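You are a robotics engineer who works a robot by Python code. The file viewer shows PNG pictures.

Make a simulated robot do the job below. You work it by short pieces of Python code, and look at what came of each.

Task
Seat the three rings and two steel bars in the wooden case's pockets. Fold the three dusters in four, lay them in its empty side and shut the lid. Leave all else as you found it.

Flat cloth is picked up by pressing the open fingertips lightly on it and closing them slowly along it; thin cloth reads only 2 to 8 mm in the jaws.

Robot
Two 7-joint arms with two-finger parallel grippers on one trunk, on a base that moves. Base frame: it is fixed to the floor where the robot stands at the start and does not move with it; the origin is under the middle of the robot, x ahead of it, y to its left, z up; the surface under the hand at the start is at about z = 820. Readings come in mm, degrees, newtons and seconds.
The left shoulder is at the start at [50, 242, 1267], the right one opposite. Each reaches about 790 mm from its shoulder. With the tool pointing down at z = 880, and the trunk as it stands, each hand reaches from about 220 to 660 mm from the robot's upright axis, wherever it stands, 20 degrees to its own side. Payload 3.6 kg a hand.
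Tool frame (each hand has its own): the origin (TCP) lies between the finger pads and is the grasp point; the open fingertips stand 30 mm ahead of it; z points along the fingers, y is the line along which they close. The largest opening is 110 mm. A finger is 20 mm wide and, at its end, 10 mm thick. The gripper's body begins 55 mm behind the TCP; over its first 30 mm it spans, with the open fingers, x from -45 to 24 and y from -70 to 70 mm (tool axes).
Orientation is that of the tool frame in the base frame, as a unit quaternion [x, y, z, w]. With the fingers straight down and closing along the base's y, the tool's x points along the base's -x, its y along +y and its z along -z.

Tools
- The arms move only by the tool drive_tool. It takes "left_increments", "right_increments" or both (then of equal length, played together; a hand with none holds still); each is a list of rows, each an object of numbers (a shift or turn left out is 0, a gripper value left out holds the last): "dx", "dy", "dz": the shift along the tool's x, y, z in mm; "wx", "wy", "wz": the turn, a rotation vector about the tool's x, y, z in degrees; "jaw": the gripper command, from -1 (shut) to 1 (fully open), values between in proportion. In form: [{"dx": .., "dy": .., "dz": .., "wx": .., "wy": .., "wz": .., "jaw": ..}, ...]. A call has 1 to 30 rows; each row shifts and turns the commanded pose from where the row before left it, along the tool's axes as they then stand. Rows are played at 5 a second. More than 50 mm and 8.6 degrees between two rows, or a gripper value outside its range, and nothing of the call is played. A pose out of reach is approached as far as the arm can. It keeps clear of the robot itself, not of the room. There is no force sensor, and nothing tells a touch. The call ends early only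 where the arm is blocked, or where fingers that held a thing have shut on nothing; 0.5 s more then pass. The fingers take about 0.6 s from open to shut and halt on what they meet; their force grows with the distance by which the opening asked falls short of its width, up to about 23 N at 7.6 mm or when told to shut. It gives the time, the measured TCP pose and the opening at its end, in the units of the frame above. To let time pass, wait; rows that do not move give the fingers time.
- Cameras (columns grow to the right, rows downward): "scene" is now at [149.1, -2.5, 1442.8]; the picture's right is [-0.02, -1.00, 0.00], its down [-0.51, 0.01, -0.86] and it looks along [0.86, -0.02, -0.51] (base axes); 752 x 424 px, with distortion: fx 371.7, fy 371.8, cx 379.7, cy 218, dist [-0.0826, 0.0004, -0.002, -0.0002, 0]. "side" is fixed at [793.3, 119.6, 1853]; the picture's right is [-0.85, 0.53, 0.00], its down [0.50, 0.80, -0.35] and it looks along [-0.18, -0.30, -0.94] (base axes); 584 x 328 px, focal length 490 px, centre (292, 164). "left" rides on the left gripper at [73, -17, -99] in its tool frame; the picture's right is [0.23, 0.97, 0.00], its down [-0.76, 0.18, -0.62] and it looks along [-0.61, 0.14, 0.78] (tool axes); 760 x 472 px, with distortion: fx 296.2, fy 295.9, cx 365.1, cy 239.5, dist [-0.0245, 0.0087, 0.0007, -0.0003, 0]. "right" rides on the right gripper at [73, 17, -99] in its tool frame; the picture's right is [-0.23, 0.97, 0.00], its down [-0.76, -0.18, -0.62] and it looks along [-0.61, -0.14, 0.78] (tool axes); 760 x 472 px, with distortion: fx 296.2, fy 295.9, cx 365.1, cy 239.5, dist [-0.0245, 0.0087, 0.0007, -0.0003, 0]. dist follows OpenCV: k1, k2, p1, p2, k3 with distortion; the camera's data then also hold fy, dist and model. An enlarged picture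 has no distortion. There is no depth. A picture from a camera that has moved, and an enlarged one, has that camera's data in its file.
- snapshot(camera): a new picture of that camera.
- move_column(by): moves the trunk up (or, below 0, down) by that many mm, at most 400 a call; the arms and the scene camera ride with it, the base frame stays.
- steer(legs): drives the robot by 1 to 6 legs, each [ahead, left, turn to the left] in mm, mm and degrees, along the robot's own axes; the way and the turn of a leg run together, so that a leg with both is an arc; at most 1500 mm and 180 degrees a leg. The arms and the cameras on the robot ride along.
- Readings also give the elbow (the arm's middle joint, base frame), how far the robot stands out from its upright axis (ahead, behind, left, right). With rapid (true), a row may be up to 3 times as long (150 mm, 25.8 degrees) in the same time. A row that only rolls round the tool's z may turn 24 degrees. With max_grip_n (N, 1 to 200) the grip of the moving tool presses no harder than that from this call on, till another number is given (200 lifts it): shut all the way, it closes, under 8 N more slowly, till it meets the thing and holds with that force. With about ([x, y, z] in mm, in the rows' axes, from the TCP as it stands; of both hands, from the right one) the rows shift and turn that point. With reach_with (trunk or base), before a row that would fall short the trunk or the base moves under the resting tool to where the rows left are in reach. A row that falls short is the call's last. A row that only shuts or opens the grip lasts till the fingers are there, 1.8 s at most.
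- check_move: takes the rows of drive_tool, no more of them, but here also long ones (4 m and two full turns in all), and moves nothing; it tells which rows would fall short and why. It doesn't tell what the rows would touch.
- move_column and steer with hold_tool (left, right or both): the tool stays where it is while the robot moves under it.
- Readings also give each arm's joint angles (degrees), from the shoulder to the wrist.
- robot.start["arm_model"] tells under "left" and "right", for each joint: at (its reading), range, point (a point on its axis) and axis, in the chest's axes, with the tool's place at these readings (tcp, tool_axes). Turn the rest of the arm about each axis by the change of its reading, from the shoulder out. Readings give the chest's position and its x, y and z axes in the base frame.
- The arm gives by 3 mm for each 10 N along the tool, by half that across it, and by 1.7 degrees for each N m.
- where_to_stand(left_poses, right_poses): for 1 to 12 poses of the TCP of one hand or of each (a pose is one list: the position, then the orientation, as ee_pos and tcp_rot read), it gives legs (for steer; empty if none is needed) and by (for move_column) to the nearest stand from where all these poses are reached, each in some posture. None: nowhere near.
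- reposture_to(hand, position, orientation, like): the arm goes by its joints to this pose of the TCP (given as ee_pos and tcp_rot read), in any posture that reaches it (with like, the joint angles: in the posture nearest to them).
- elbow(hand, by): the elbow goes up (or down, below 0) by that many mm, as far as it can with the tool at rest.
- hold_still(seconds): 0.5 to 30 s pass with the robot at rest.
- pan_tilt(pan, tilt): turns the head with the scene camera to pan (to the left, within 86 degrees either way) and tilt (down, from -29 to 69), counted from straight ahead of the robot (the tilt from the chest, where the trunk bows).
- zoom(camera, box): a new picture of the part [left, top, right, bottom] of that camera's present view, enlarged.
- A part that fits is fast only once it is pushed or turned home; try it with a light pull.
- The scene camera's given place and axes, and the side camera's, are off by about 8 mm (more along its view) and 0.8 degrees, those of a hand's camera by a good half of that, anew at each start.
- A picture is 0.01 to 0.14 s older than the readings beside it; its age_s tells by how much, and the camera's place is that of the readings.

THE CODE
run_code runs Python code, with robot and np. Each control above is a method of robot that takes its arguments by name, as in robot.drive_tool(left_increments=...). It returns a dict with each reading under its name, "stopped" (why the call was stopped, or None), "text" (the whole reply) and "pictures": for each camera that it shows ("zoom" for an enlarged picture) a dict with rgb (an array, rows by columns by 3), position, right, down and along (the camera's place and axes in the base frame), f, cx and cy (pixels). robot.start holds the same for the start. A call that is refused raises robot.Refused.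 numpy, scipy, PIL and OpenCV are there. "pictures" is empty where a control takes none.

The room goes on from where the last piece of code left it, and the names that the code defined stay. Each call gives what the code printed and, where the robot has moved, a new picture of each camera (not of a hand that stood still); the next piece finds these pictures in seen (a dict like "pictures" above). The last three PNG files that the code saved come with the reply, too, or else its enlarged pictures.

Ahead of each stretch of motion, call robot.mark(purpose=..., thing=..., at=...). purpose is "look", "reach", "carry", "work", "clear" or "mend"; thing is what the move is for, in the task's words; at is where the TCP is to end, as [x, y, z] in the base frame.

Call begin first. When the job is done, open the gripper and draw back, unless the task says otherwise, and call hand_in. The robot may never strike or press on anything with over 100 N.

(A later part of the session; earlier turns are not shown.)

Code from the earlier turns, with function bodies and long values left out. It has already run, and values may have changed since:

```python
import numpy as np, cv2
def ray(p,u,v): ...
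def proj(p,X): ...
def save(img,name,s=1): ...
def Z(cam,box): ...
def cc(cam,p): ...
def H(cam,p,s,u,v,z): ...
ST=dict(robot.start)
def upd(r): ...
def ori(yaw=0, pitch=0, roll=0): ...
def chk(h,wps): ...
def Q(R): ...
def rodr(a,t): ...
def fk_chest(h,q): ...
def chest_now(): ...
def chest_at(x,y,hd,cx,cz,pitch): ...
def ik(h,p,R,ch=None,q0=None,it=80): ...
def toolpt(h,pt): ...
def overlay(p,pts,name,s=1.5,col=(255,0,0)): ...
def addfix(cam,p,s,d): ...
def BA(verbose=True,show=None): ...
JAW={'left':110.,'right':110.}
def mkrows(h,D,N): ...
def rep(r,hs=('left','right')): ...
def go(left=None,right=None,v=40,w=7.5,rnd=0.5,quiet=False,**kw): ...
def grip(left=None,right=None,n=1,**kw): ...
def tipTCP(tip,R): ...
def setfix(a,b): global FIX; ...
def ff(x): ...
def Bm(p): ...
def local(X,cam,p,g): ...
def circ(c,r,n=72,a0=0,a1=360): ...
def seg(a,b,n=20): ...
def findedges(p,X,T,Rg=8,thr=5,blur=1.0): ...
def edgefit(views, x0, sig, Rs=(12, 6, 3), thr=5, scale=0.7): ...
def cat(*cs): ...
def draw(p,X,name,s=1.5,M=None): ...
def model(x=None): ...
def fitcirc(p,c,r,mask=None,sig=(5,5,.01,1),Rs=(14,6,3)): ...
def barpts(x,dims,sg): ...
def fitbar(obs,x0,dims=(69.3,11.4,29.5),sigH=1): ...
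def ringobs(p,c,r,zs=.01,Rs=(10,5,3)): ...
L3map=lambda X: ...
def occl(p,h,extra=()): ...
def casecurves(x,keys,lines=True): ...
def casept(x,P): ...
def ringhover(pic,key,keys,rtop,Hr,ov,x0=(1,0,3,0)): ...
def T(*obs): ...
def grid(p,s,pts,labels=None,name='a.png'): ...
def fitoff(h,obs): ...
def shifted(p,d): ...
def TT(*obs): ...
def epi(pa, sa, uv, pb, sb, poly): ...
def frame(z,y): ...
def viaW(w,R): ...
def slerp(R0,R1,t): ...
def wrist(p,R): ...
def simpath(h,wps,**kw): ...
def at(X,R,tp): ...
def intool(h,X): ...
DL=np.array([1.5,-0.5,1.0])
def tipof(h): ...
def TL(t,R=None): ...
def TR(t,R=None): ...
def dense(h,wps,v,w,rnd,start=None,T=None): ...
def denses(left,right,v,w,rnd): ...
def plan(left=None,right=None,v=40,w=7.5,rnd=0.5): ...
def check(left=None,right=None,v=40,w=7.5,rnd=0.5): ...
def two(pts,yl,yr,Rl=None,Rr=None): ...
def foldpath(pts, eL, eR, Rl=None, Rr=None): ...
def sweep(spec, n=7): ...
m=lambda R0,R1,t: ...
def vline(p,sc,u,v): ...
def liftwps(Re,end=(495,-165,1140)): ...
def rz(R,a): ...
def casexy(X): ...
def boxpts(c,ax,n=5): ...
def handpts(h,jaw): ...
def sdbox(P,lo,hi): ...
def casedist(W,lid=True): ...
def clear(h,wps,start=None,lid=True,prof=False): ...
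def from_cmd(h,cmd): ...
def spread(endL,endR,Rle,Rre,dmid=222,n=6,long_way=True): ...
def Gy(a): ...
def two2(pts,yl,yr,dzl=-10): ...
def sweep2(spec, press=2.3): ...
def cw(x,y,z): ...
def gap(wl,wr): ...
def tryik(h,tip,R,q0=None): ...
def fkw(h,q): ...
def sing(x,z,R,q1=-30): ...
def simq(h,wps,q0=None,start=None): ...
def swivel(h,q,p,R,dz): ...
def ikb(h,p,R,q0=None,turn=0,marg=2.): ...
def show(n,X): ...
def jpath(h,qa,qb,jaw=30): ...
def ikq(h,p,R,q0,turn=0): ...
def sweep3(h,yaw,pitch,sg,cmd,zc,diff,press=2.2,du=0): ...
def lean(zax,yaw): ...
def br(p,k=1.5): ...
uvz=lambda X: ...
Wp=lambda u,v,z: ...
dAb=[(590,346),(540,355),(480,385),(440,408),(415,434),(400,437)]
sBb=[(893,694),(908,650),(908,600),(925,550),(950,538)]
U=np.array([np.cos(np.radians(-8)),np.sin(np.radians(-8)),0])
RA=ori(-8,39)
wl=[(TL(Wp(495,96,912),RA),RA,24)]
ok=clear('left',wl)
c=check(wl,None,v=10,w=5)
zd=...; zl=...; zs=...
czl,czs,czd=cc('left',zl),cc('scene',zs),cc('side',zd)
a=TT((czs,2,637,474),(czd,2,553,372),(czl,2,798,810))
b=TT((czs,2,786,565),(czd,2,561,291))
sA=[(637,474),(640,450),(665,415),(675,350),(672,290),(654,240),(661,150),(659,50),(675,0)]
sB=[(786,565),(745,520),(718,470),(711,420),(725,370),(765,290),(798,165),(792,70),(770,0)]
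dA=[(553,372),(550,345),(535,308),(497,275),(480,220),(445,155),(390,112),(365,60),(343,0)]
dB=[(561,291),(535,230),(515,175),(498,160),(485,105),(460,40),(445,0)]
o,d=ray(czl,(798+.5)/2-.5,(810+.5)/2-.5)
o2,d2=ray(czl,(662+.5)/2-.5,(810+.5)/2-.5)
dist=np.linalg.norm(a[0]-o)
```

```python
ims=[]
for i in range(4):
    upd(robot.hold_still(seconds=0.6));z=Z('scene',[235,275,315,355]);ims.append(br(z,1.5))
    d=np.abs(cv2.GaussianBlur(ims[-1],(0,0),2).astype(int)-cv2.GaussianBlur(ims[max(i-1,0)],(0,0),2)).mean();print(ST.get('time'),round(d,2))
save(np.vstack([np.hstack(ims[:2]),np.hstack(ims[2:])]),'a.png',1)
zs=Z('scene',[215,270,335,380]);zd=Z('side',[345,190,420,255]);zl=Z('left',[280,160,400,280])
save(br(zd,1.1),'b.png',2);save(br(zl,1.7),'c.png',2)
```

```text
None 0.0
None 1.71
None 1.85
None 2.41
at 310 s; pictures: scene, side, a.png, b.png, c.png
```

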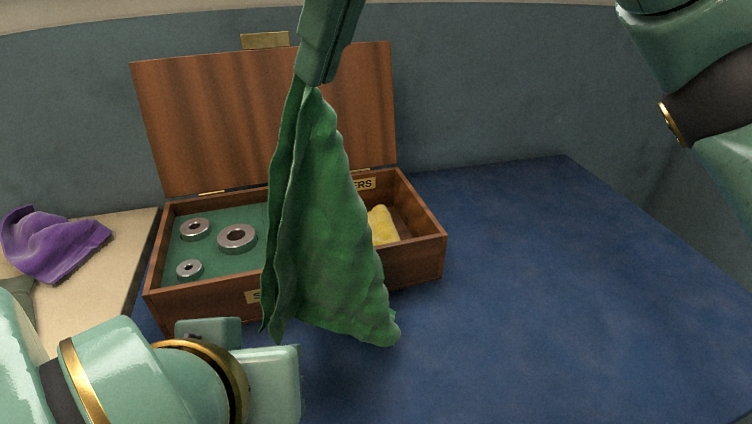

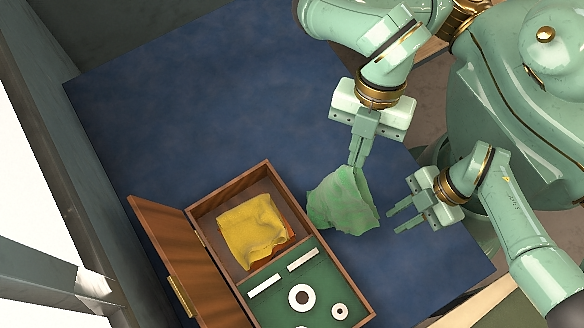

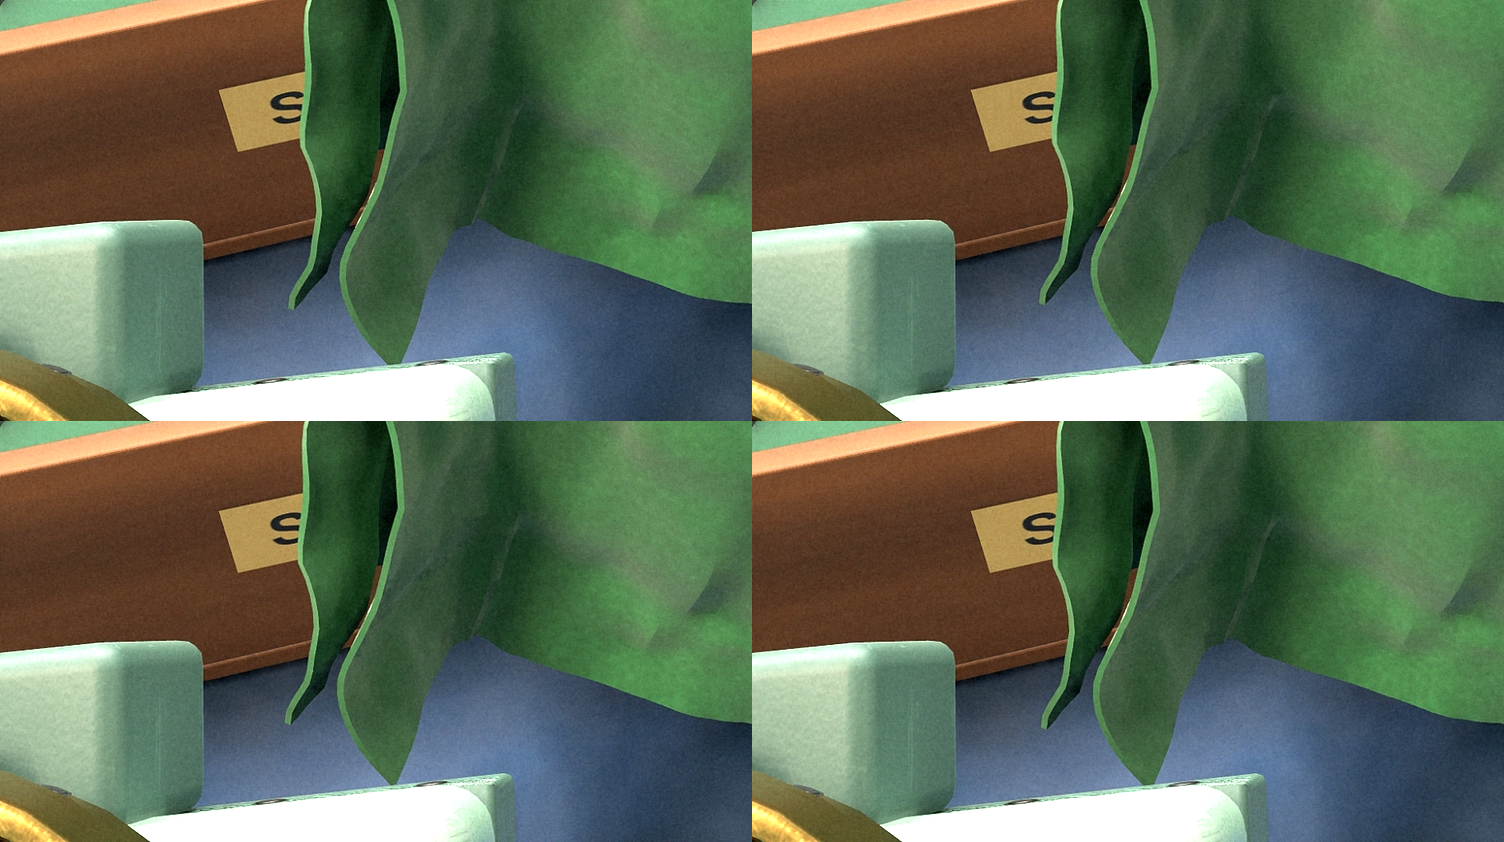

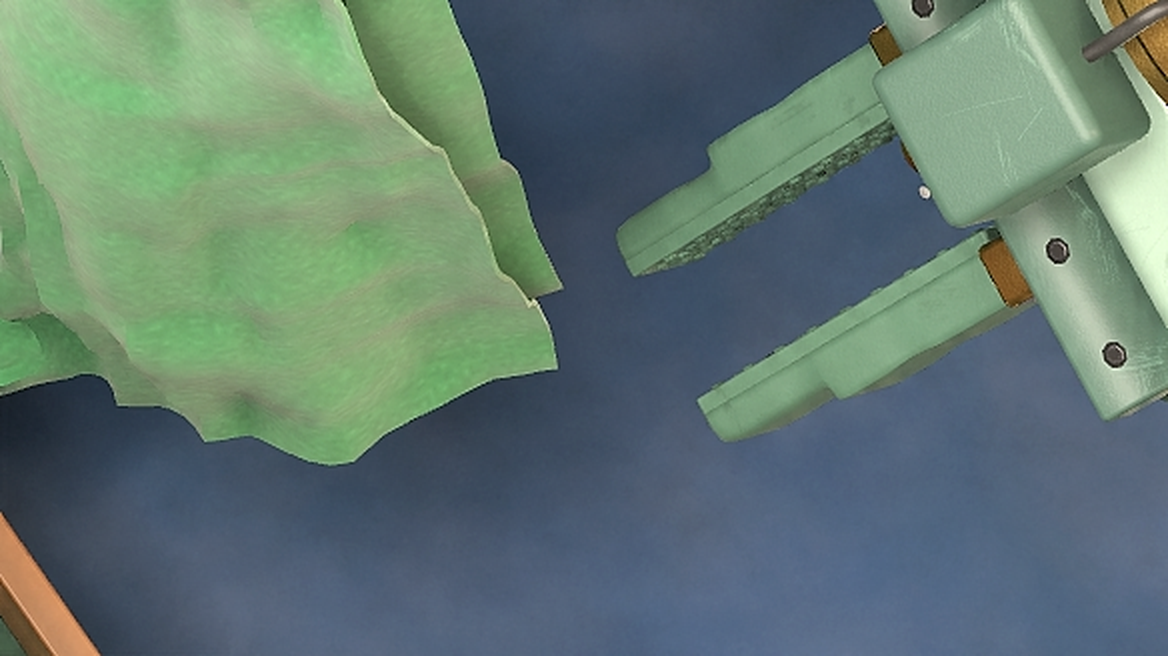

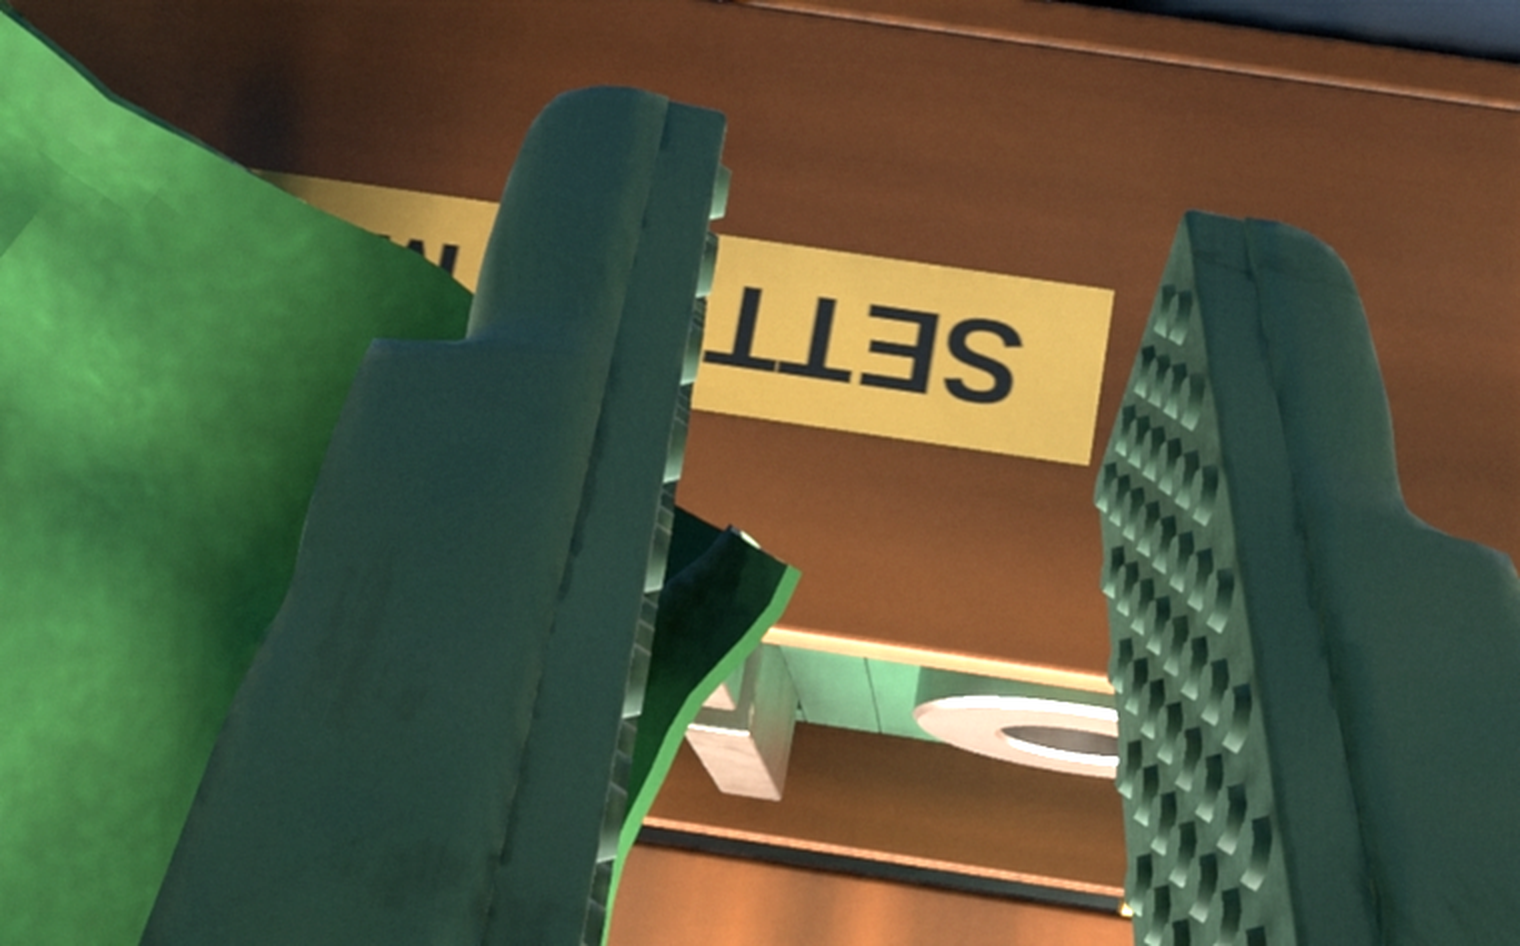

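```python
wl=[(TL(Wp(505,103.5,912),RA),RA,24,6),(TL(Wp(517,103.5,912),RA),RA,24,5),(TL(Wp(518.5,94.5,912),RA),RA,24,4),(TL(Wp(530,94.5,913.5),RA),RA,24,5),(TL(Wp(539,95,916),RA),RA,24,5)]
ok=clear('left',wl)
if ok>10:
    r=go(wl,None,v=5,w=5,rnd=0.3)
    zs=Z('scene',[215,270,335,380]);zd=Z('side',[345,190,420,255]);zl=Z('left',[280,130,400,250])
    save(br(zs,1.5),'a.png',2);save(br(zd,1.1),'b.png',2);save(br(zl,1.7),'c.png',2);print(uvz(tipof('left')))
```

```text
left clearance [case, table] {'cam': [235.3, 125.7], 'body': [144.6, 141.6], 'wrist': [211.4, 181.3], 'fingers': [77.5, 85.2]}
t=312.6 stopped=None
 left [529.9  21.5 940.1] zaxis [0.622, -0.086, -0.779] yaxis [0.136, 0.991, -0.001] w=25.2 q=[135, 19, -107, 132, 96, -94, 140] el=[466, 304, 1189]
[539.   95.4 915.7]
at 313 s; pictures: scene, left, side, a.png, b.png, c.png
```

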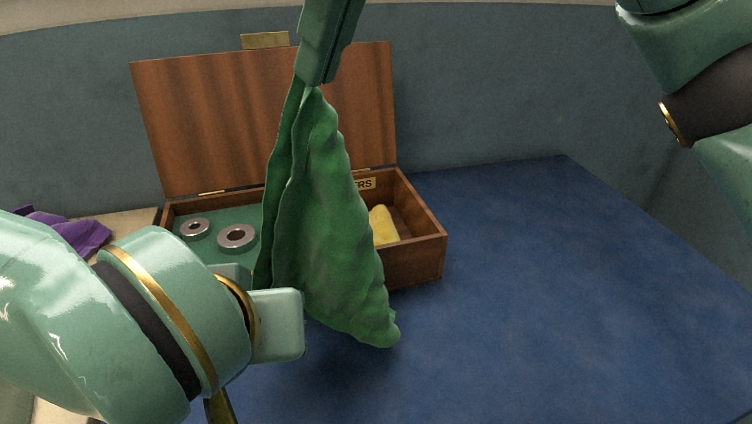

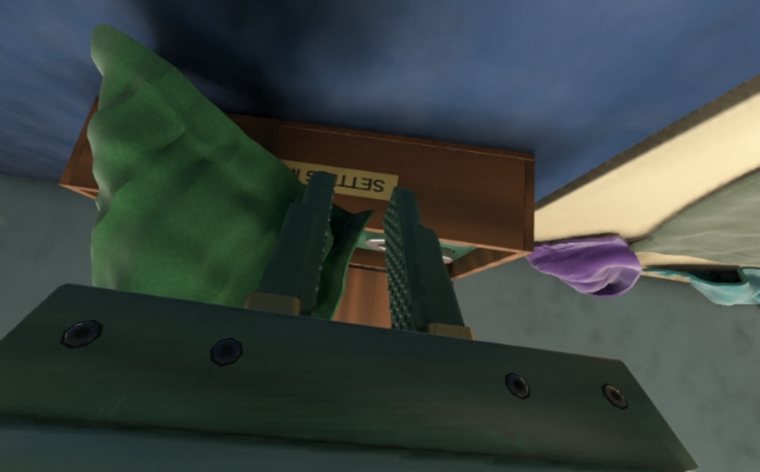

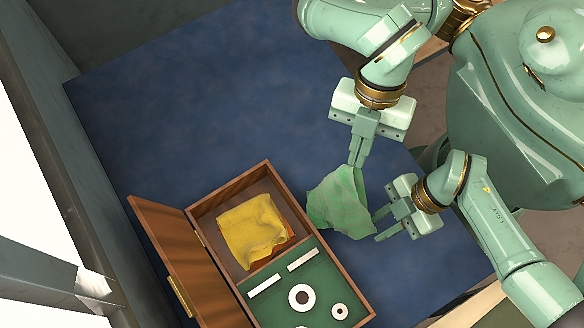

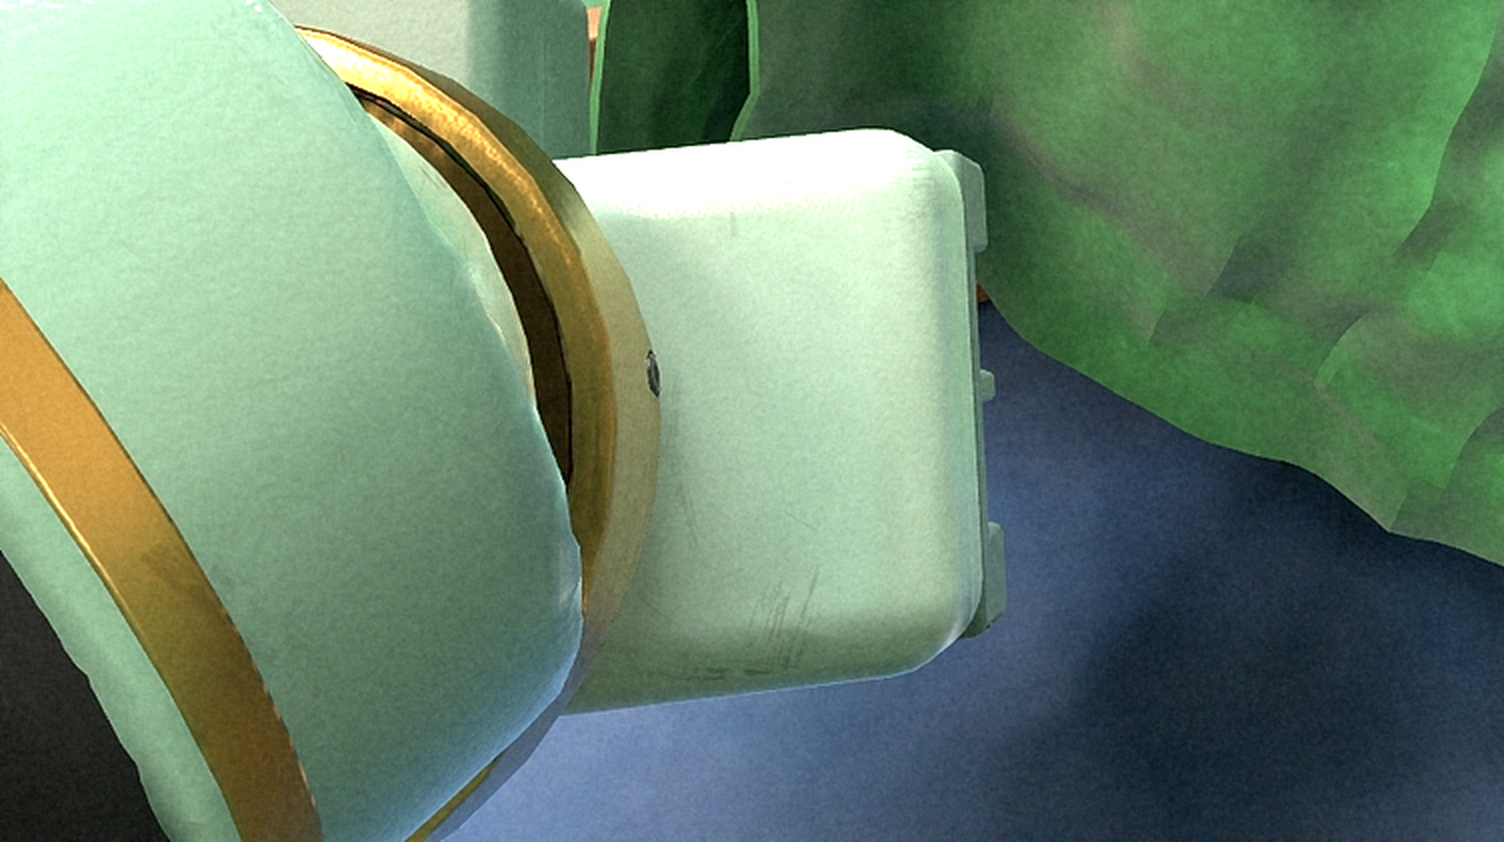

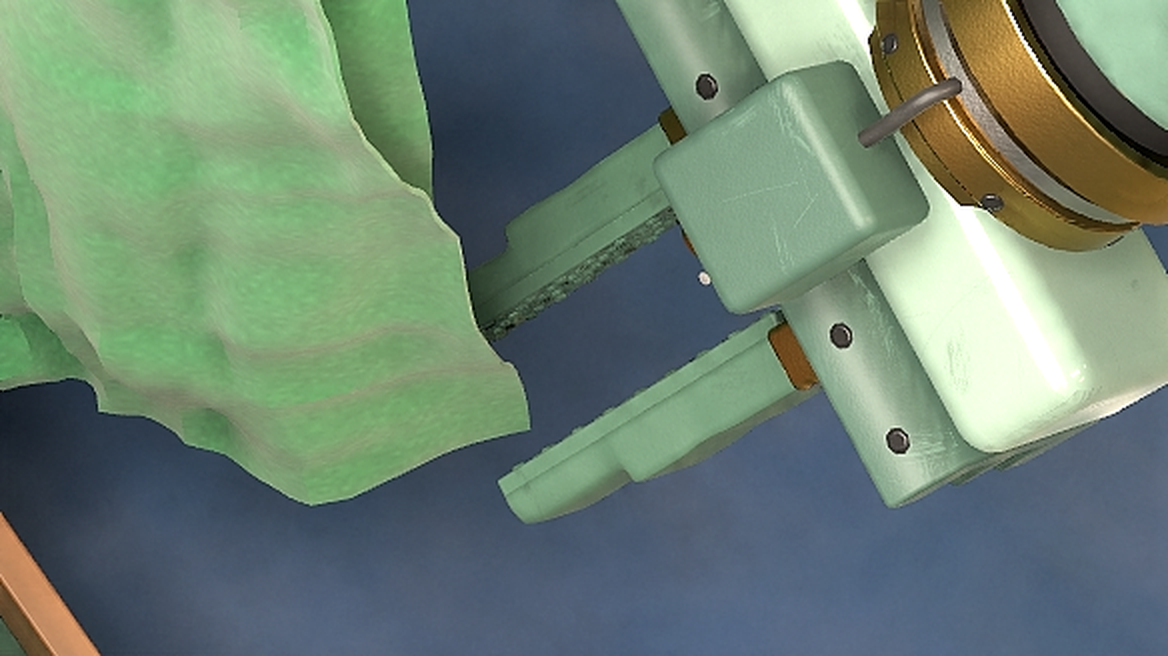

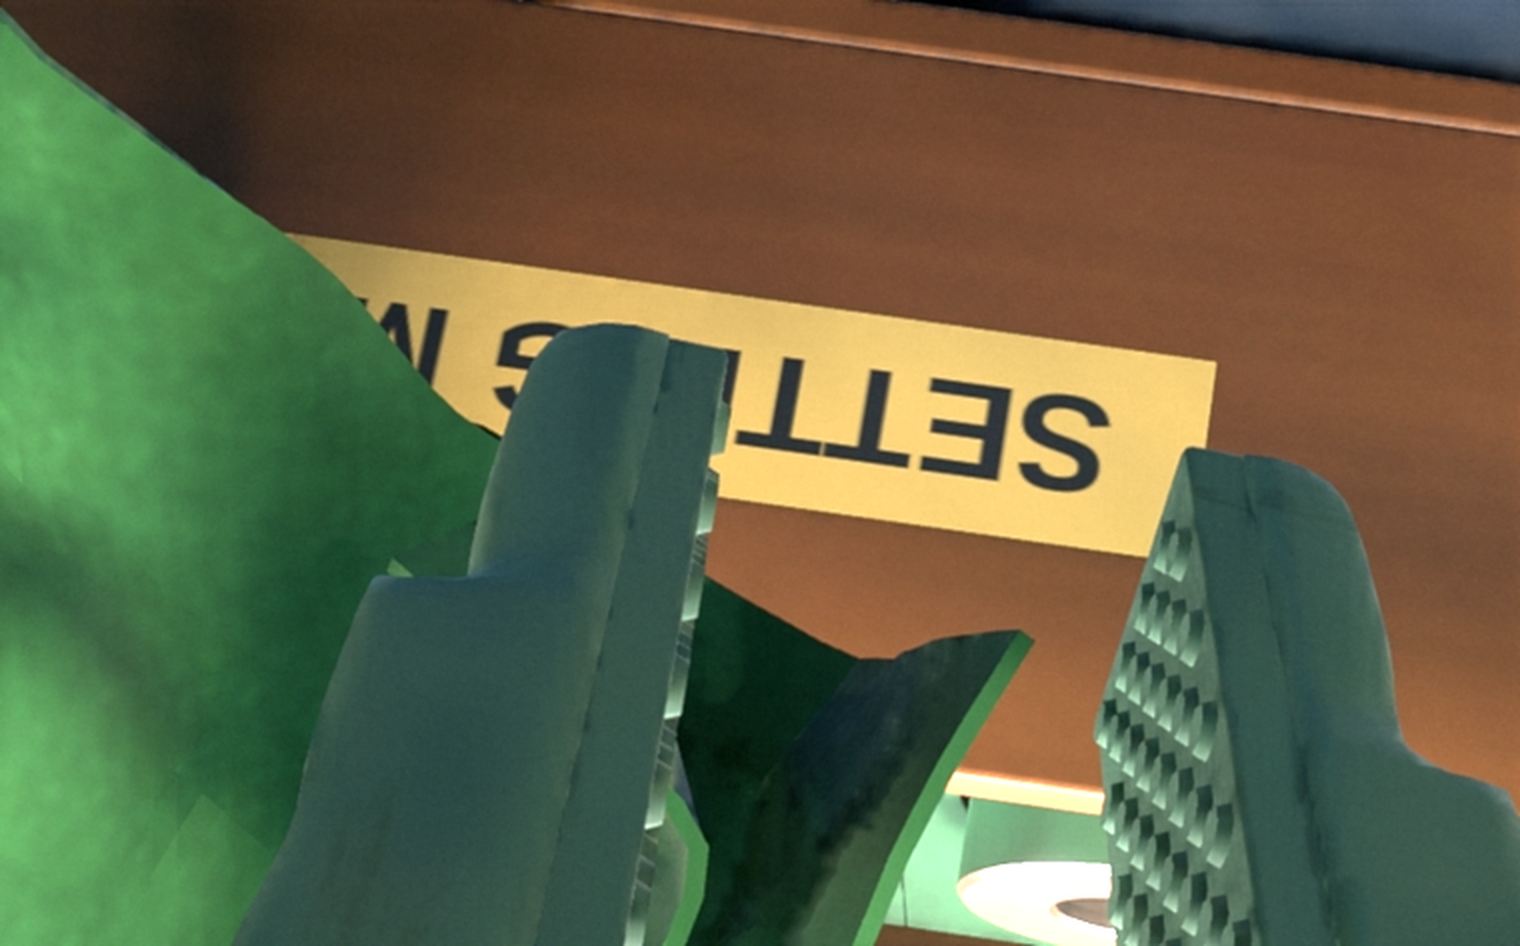

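```python
czl,czd=cc('left',zl),cc('side',zd)
a=TT((czd,2,528,429),(czl,2,1026,635));print('A',uvz(a[0]),a,intool('left',a[0]+DL))
# reference: outer finger's upper tip corner
f=TT((czd,2,498,481),(czl,2,1096,738));print('outer upper corner',intool('left',f[0]+DL),f[1])
dA=[(528,429),(525,395),(512,365),(480,335),(465,280),(458,238),(425,195)]
print([intool('left',epi(czl,2,uv,czd,2,dA)[0]+DL).round(1).tolist() for uv in [(980,710),(930,800),(895,870),(870,940)]])
dAb=[(528,429),(460,447),(400,470),(355,495),(313,504)]
print([intool('left',epi(czd,2,uv,czl,2,[(1020,630),(940,640),(895,658),(855,657)])[0]+DL).round(1).tolist() for uv in dAb[1:4]])
zl2=Z('left',[280,200,400,320]);save(br(zl2,2.2),'c.png',2)
```

```text
A [534.8 101.1 924.2] (array([543.7,  25.7, 924.2]), [0.6, 0.6]) [-2.1  5.7 20.8]
outer upper corner [-11.5  12.7  25.8] [0.6, 0.6]
[[-4.9, 3.1, 16.5], [-8.8, 1.1, 12.5], [-12.0, -0.1, 9.9], [-15.2, -0.8, 7.4]]
[[-9.7, 3.6, 31.5], [-17.2, 2.4, 41.3], [-23.0, 2.9, 49.5]]
at 313 s; pictures: c.png
```

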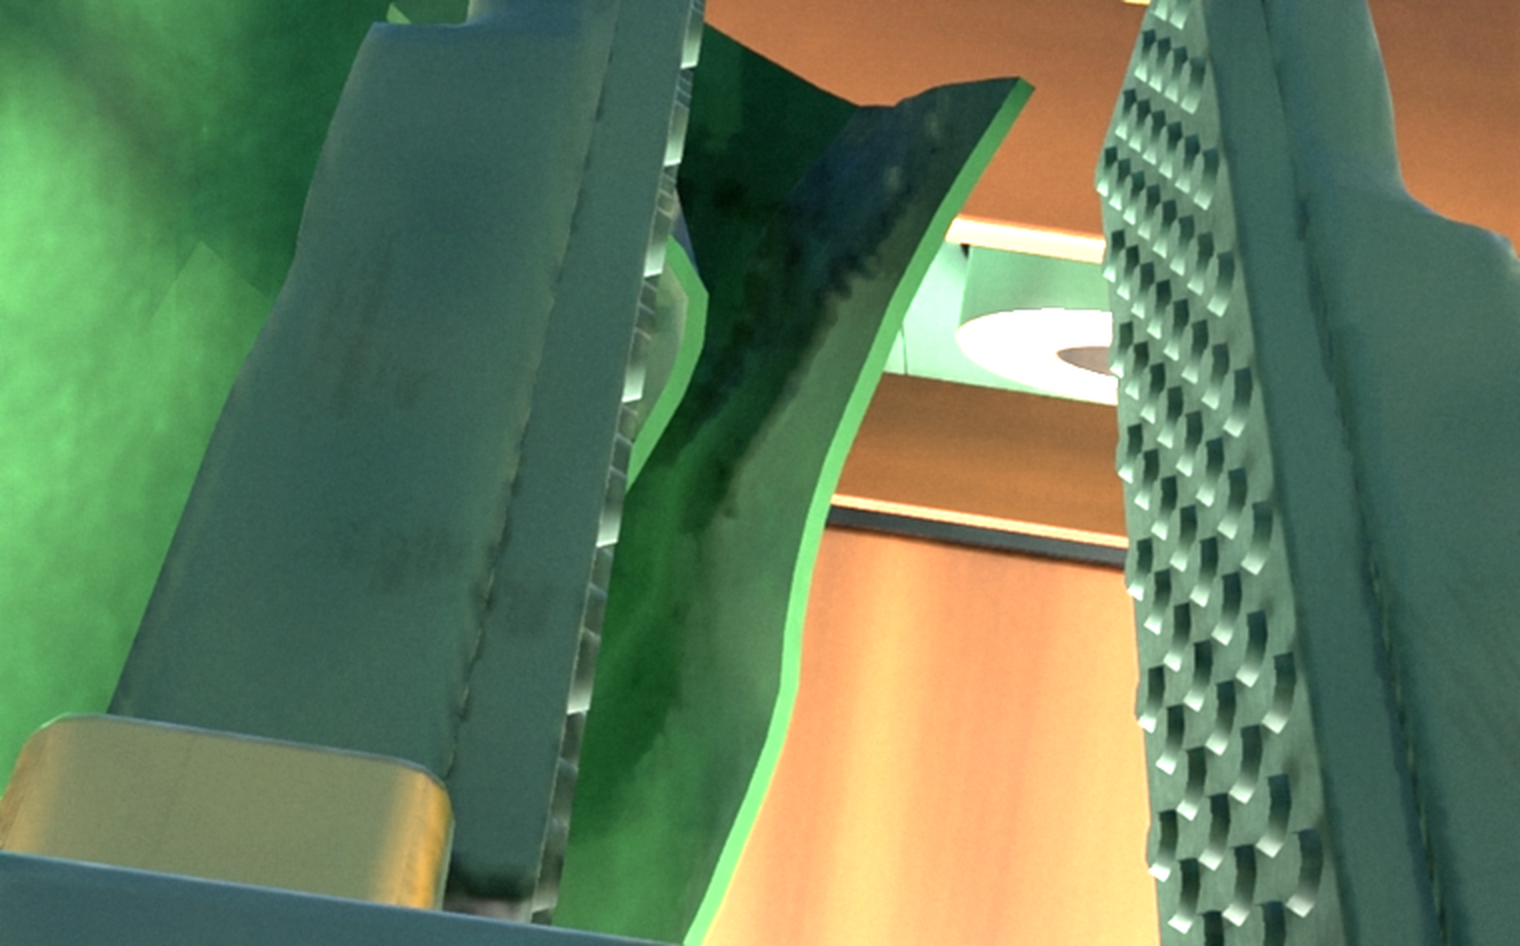

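```python
wl=[(TL(Wp(543,101,912),RA),RA,24,4),(TL(Wp(553,104,913),RA),RA,24,4)]
ok=clear('left',wl)
if ok>10:
    r=go(wl,None,v=4,w=5,rnd=0.3)
    zd=Z('side',[345,195,420,260]);zl=Z('left',[280,150,410,280])
    save(br(zd,1.1),'b.png',2);save(br(zl,2.0),'c.png',2);print(uvz(tipof('left')))
```

```text
left clearance [case, table] {'cam': [219.7, 126.4], 'body': [131.1, 142.1], 'wrist': [198.1, 181.9], 'fingers': [61.9, 85.5]}
t=314.5 stopped=None
 left [545.3  28.1 936.7] zaxis [0.619, -0.091, -0.78] yaxis [0.143, 0.99, -0.003] w=25.2 q=[133, 22, -107, 130, 94, -93, 136] el=[467, 316, 1179]
[553.3 103.9 912.3]
at 315 s; pictures: scene, left, side, b.png, c.png
```

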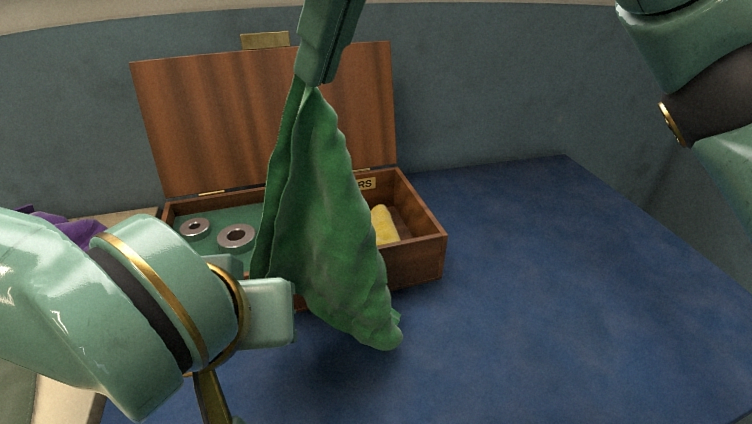

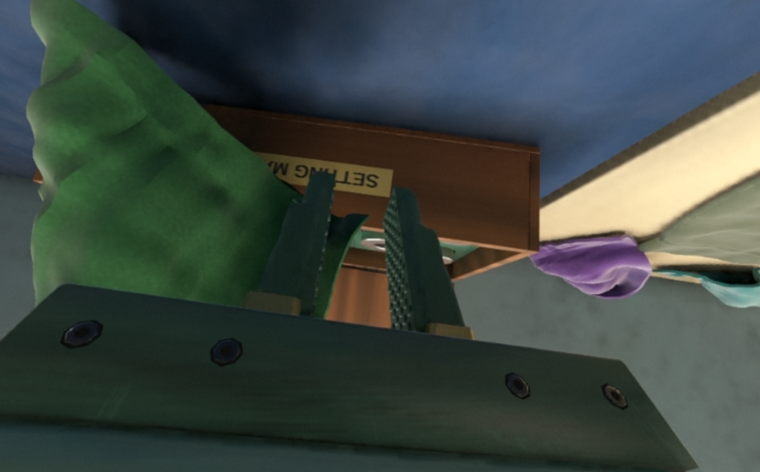

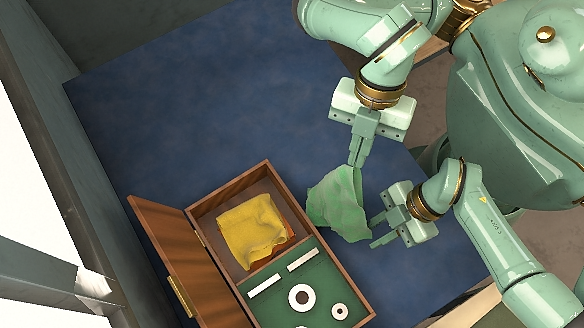

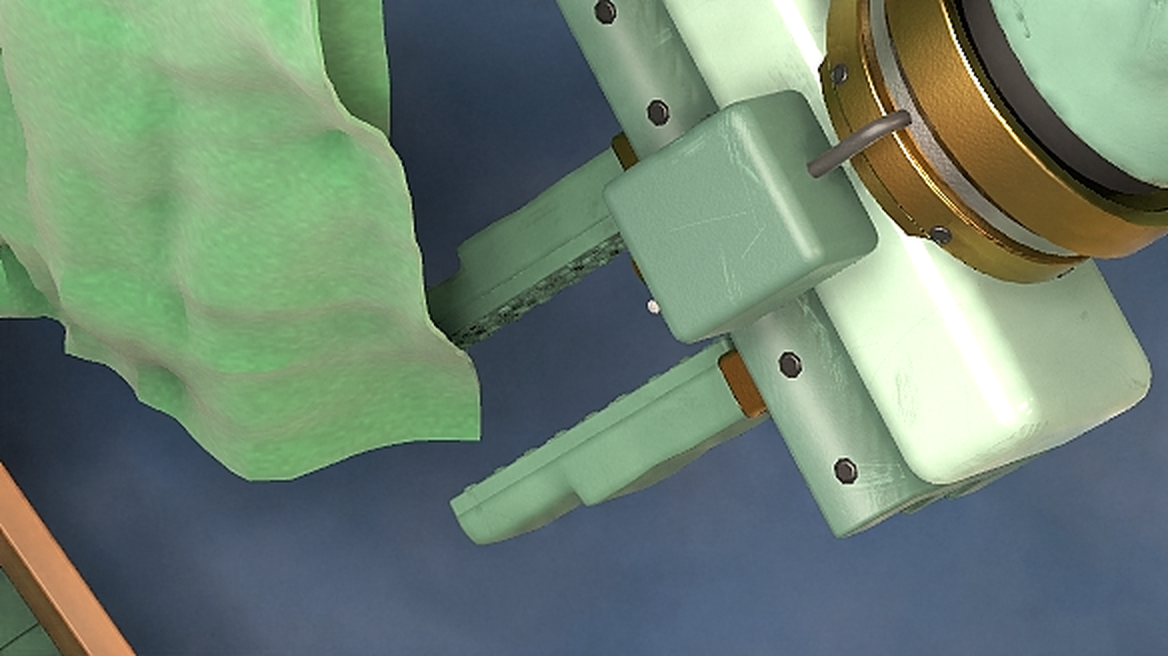

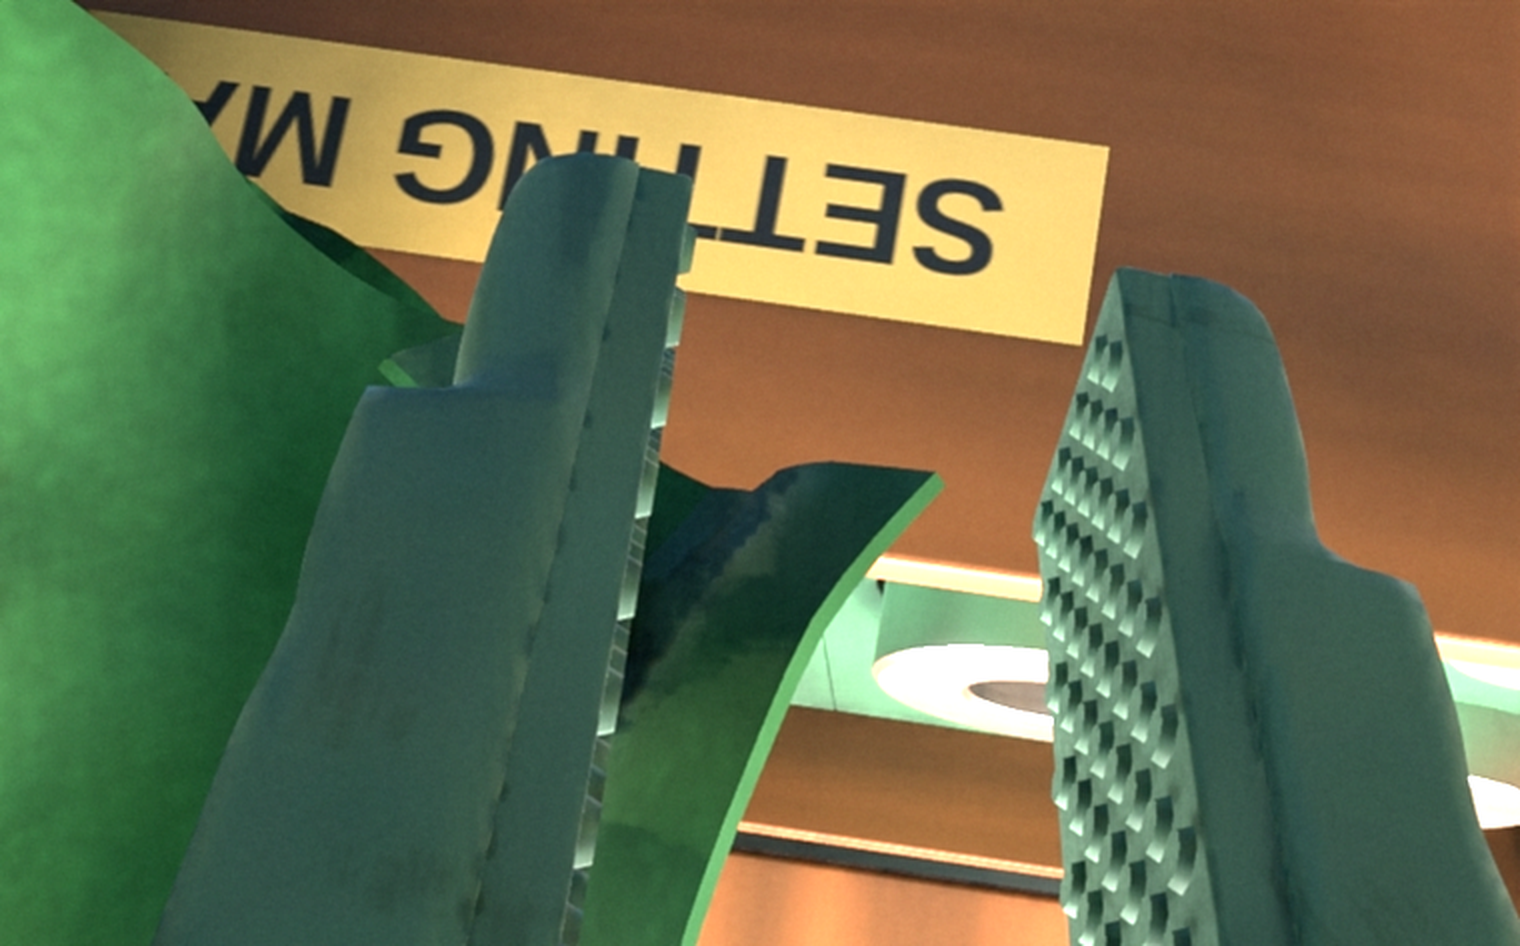

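```python
czl,czd=cc('left',zl),cc('side',zd)
a=TT((czd,2,479,438),(czl,2,938,477));print('A',uvz(a[0]),a,intool('left',a[0]+DL))
f=TT((czd,2,451,501),(czl,2,1034,535));print('outer upper corner',intool('left',f[0]+DL),f[1])
f=TT((czd,2,451,501),(czl,2,1034,535))
dA=[(479,438),(480,400),(472,360),(435,325),(420,270),(410,200),(388,138)]
print([intool('left',epi(czl,2,uv,czd,2,dA)[0]+DL).round(1).tolist() for uv in [(870,555),(815,625),(770,740),(725,850),(695,940)]])
dAb=[(479,438),(400,443),(345,462),(290,480)]
print([intool('left',epi(czd,2,uv,czl,2,[(935,473),(835,462),(780,470),(750,490),(700,485)])[0]+DL).round(1).tolist() for uv in dAb[1:4]])
pl=robot.snapshot(camera='left')['pictures']['left']
print(proj(czl,[toolpt('left',p)-DL for p in [(10,13.5,30),(-10,13.5,30),(10,13.5,27),(-10,13.5,27),(10,-13.5,30)]])*2)
zr=Z('right',[250,0,520,200]);save(br(zr,1.3),'a.png',2)
zs=Z('scene',[200,150,420,370]);save(br(zs,1.4),'b.png',2)
```

```text
A [548.6 107.6 923.4] (array([558.2,  30.2, 923.4]), [0.5, 0.5]) [-3.3  3.7 18.4]
outer upper corner [-10.9  12.2  25.4] [0.6, 0.6]
[[-5.9, -0.3, 12.7], [-8.9, -2.9, 8.9], [-14.1, -4.4, 4.0], [-18.9, -5.9, -0.6], [-23.4, -6.7, -3.8]]
[[-11.2, -1.6, 29.9], [-17.9, -3.0, 38.9], [-24.8, -4.4, 47.5]]
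[[1145.7  228.4]
 [1060.2  489.1]
 [1150.   251.4]
 [1062.6  514.4]
 [ 716.6  138.2]]
at 315 s; pictures: a.png, b.png
```

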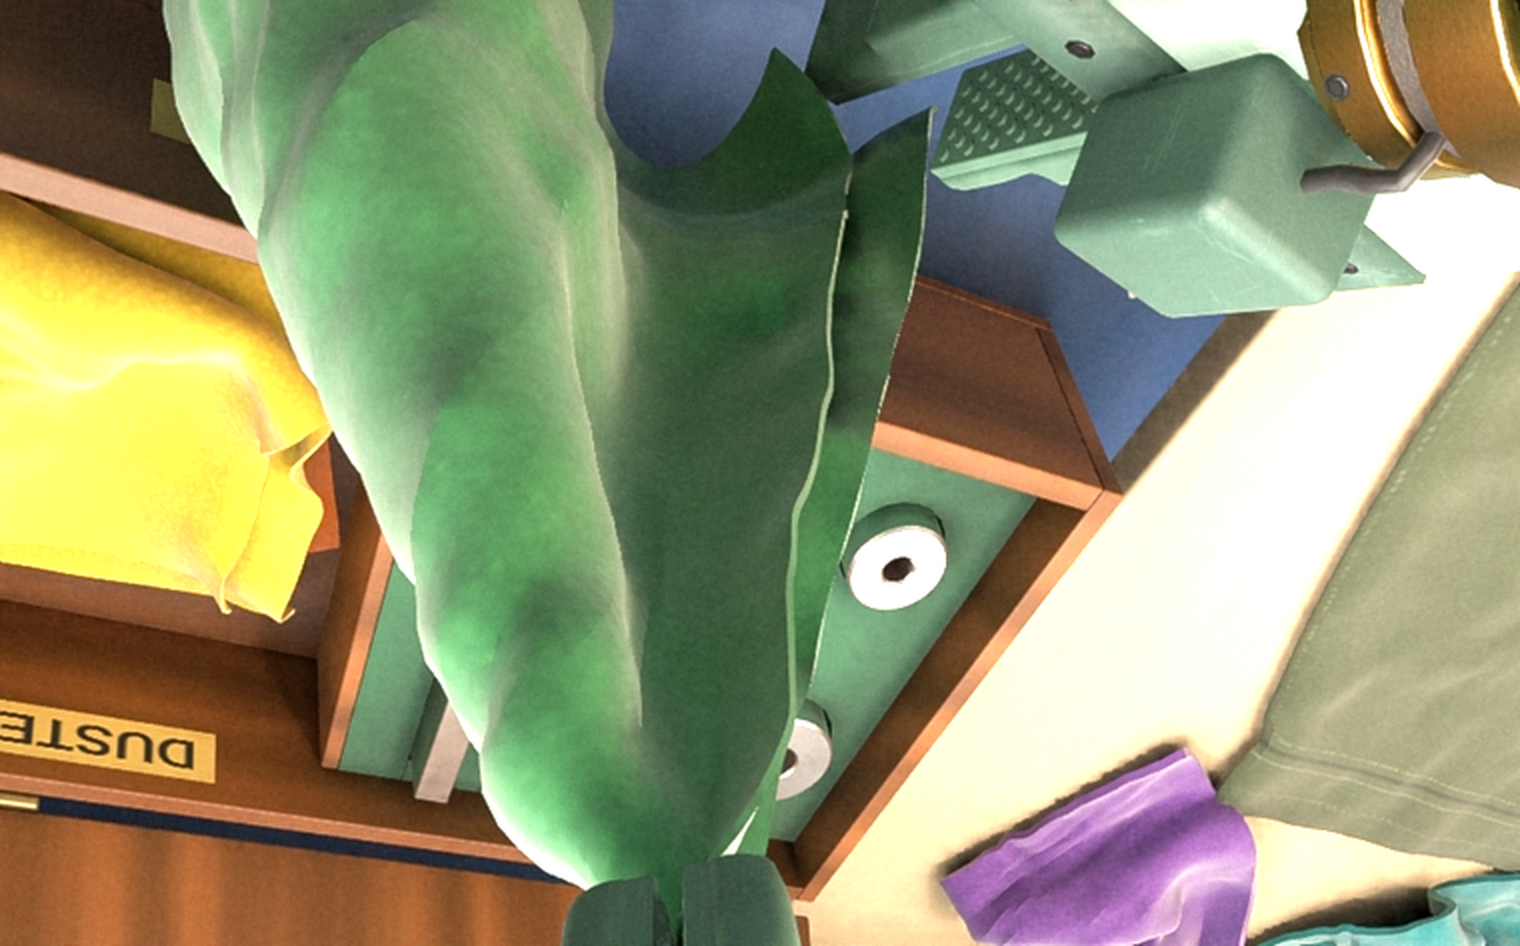

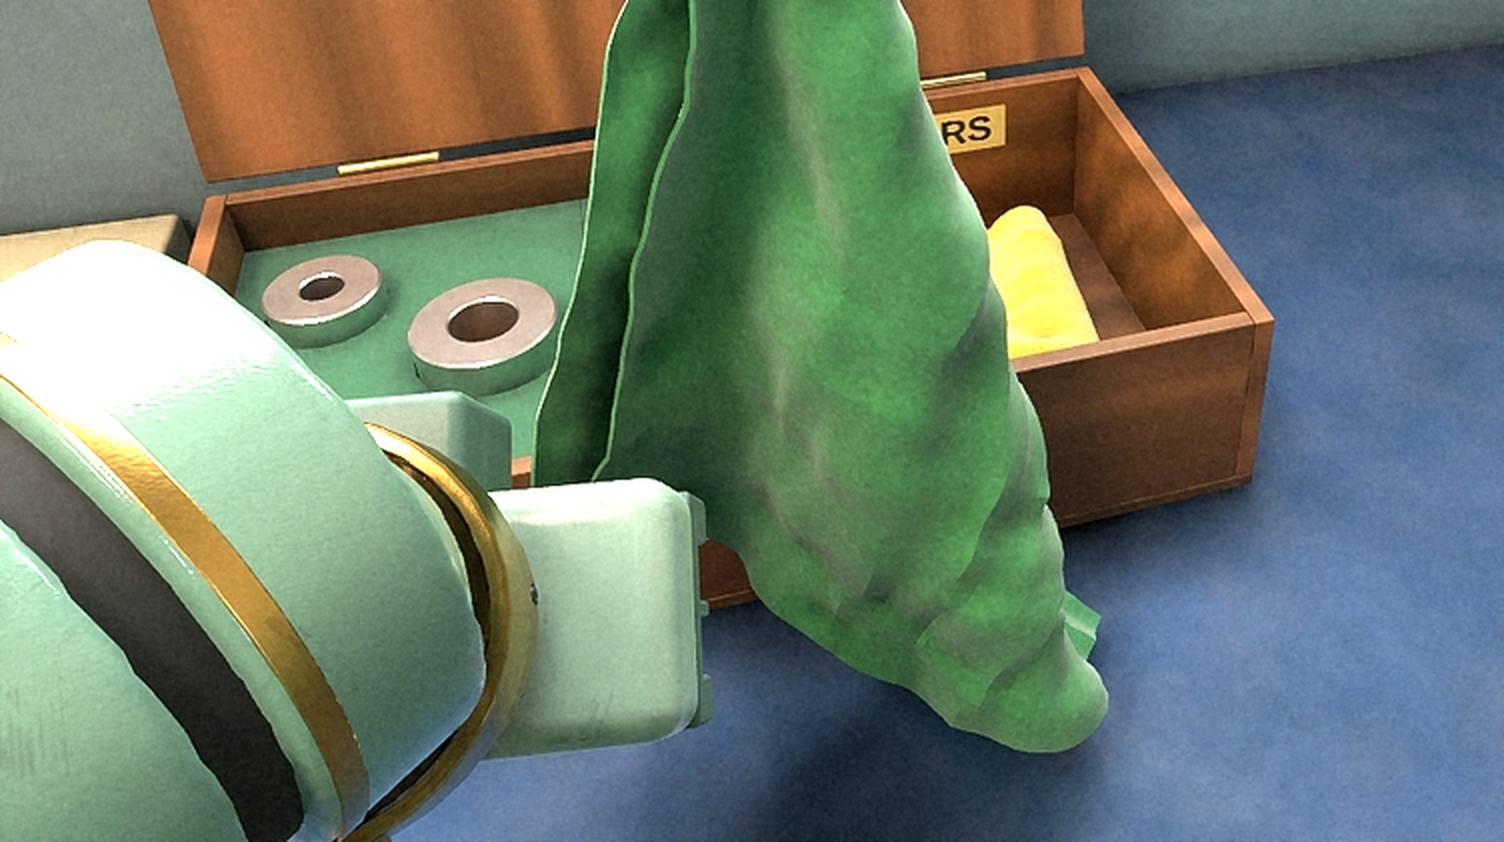

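```python
rows=[dict(dx=-1.2,dy=-1.5,dz=1.0,jaw=float(j/55-1)) for j in (17,10,3)]+[dict(jaw=-1.)]
r=upd(robot.drive_tool(left_increments=rows));JAW['left']=0;rep(r,['left'])
zd=Z('side',[345,195,420,260]);zl=Z('left',[290,150,420,280]);zr=Z('right',[340,0,460,90])
save(br(zd,1.1),'b.png',2);save(br(zl,2.0),'c.png',2);save(br(zr,1.5),'a.png',2)
```

```text
t=315.7 stopped=None
 left [549.3  23.  937.4] zaxis [0.624, -0.092, -0.776] yaxis [0.143, 0.99, -0.002] w=1.9 q=[133, 21, -107, 129, 93, -93, 135] el=[469, 312, 1178]
at 316 s; pictures: scene, left, side, b.png, c.png, a.png
```

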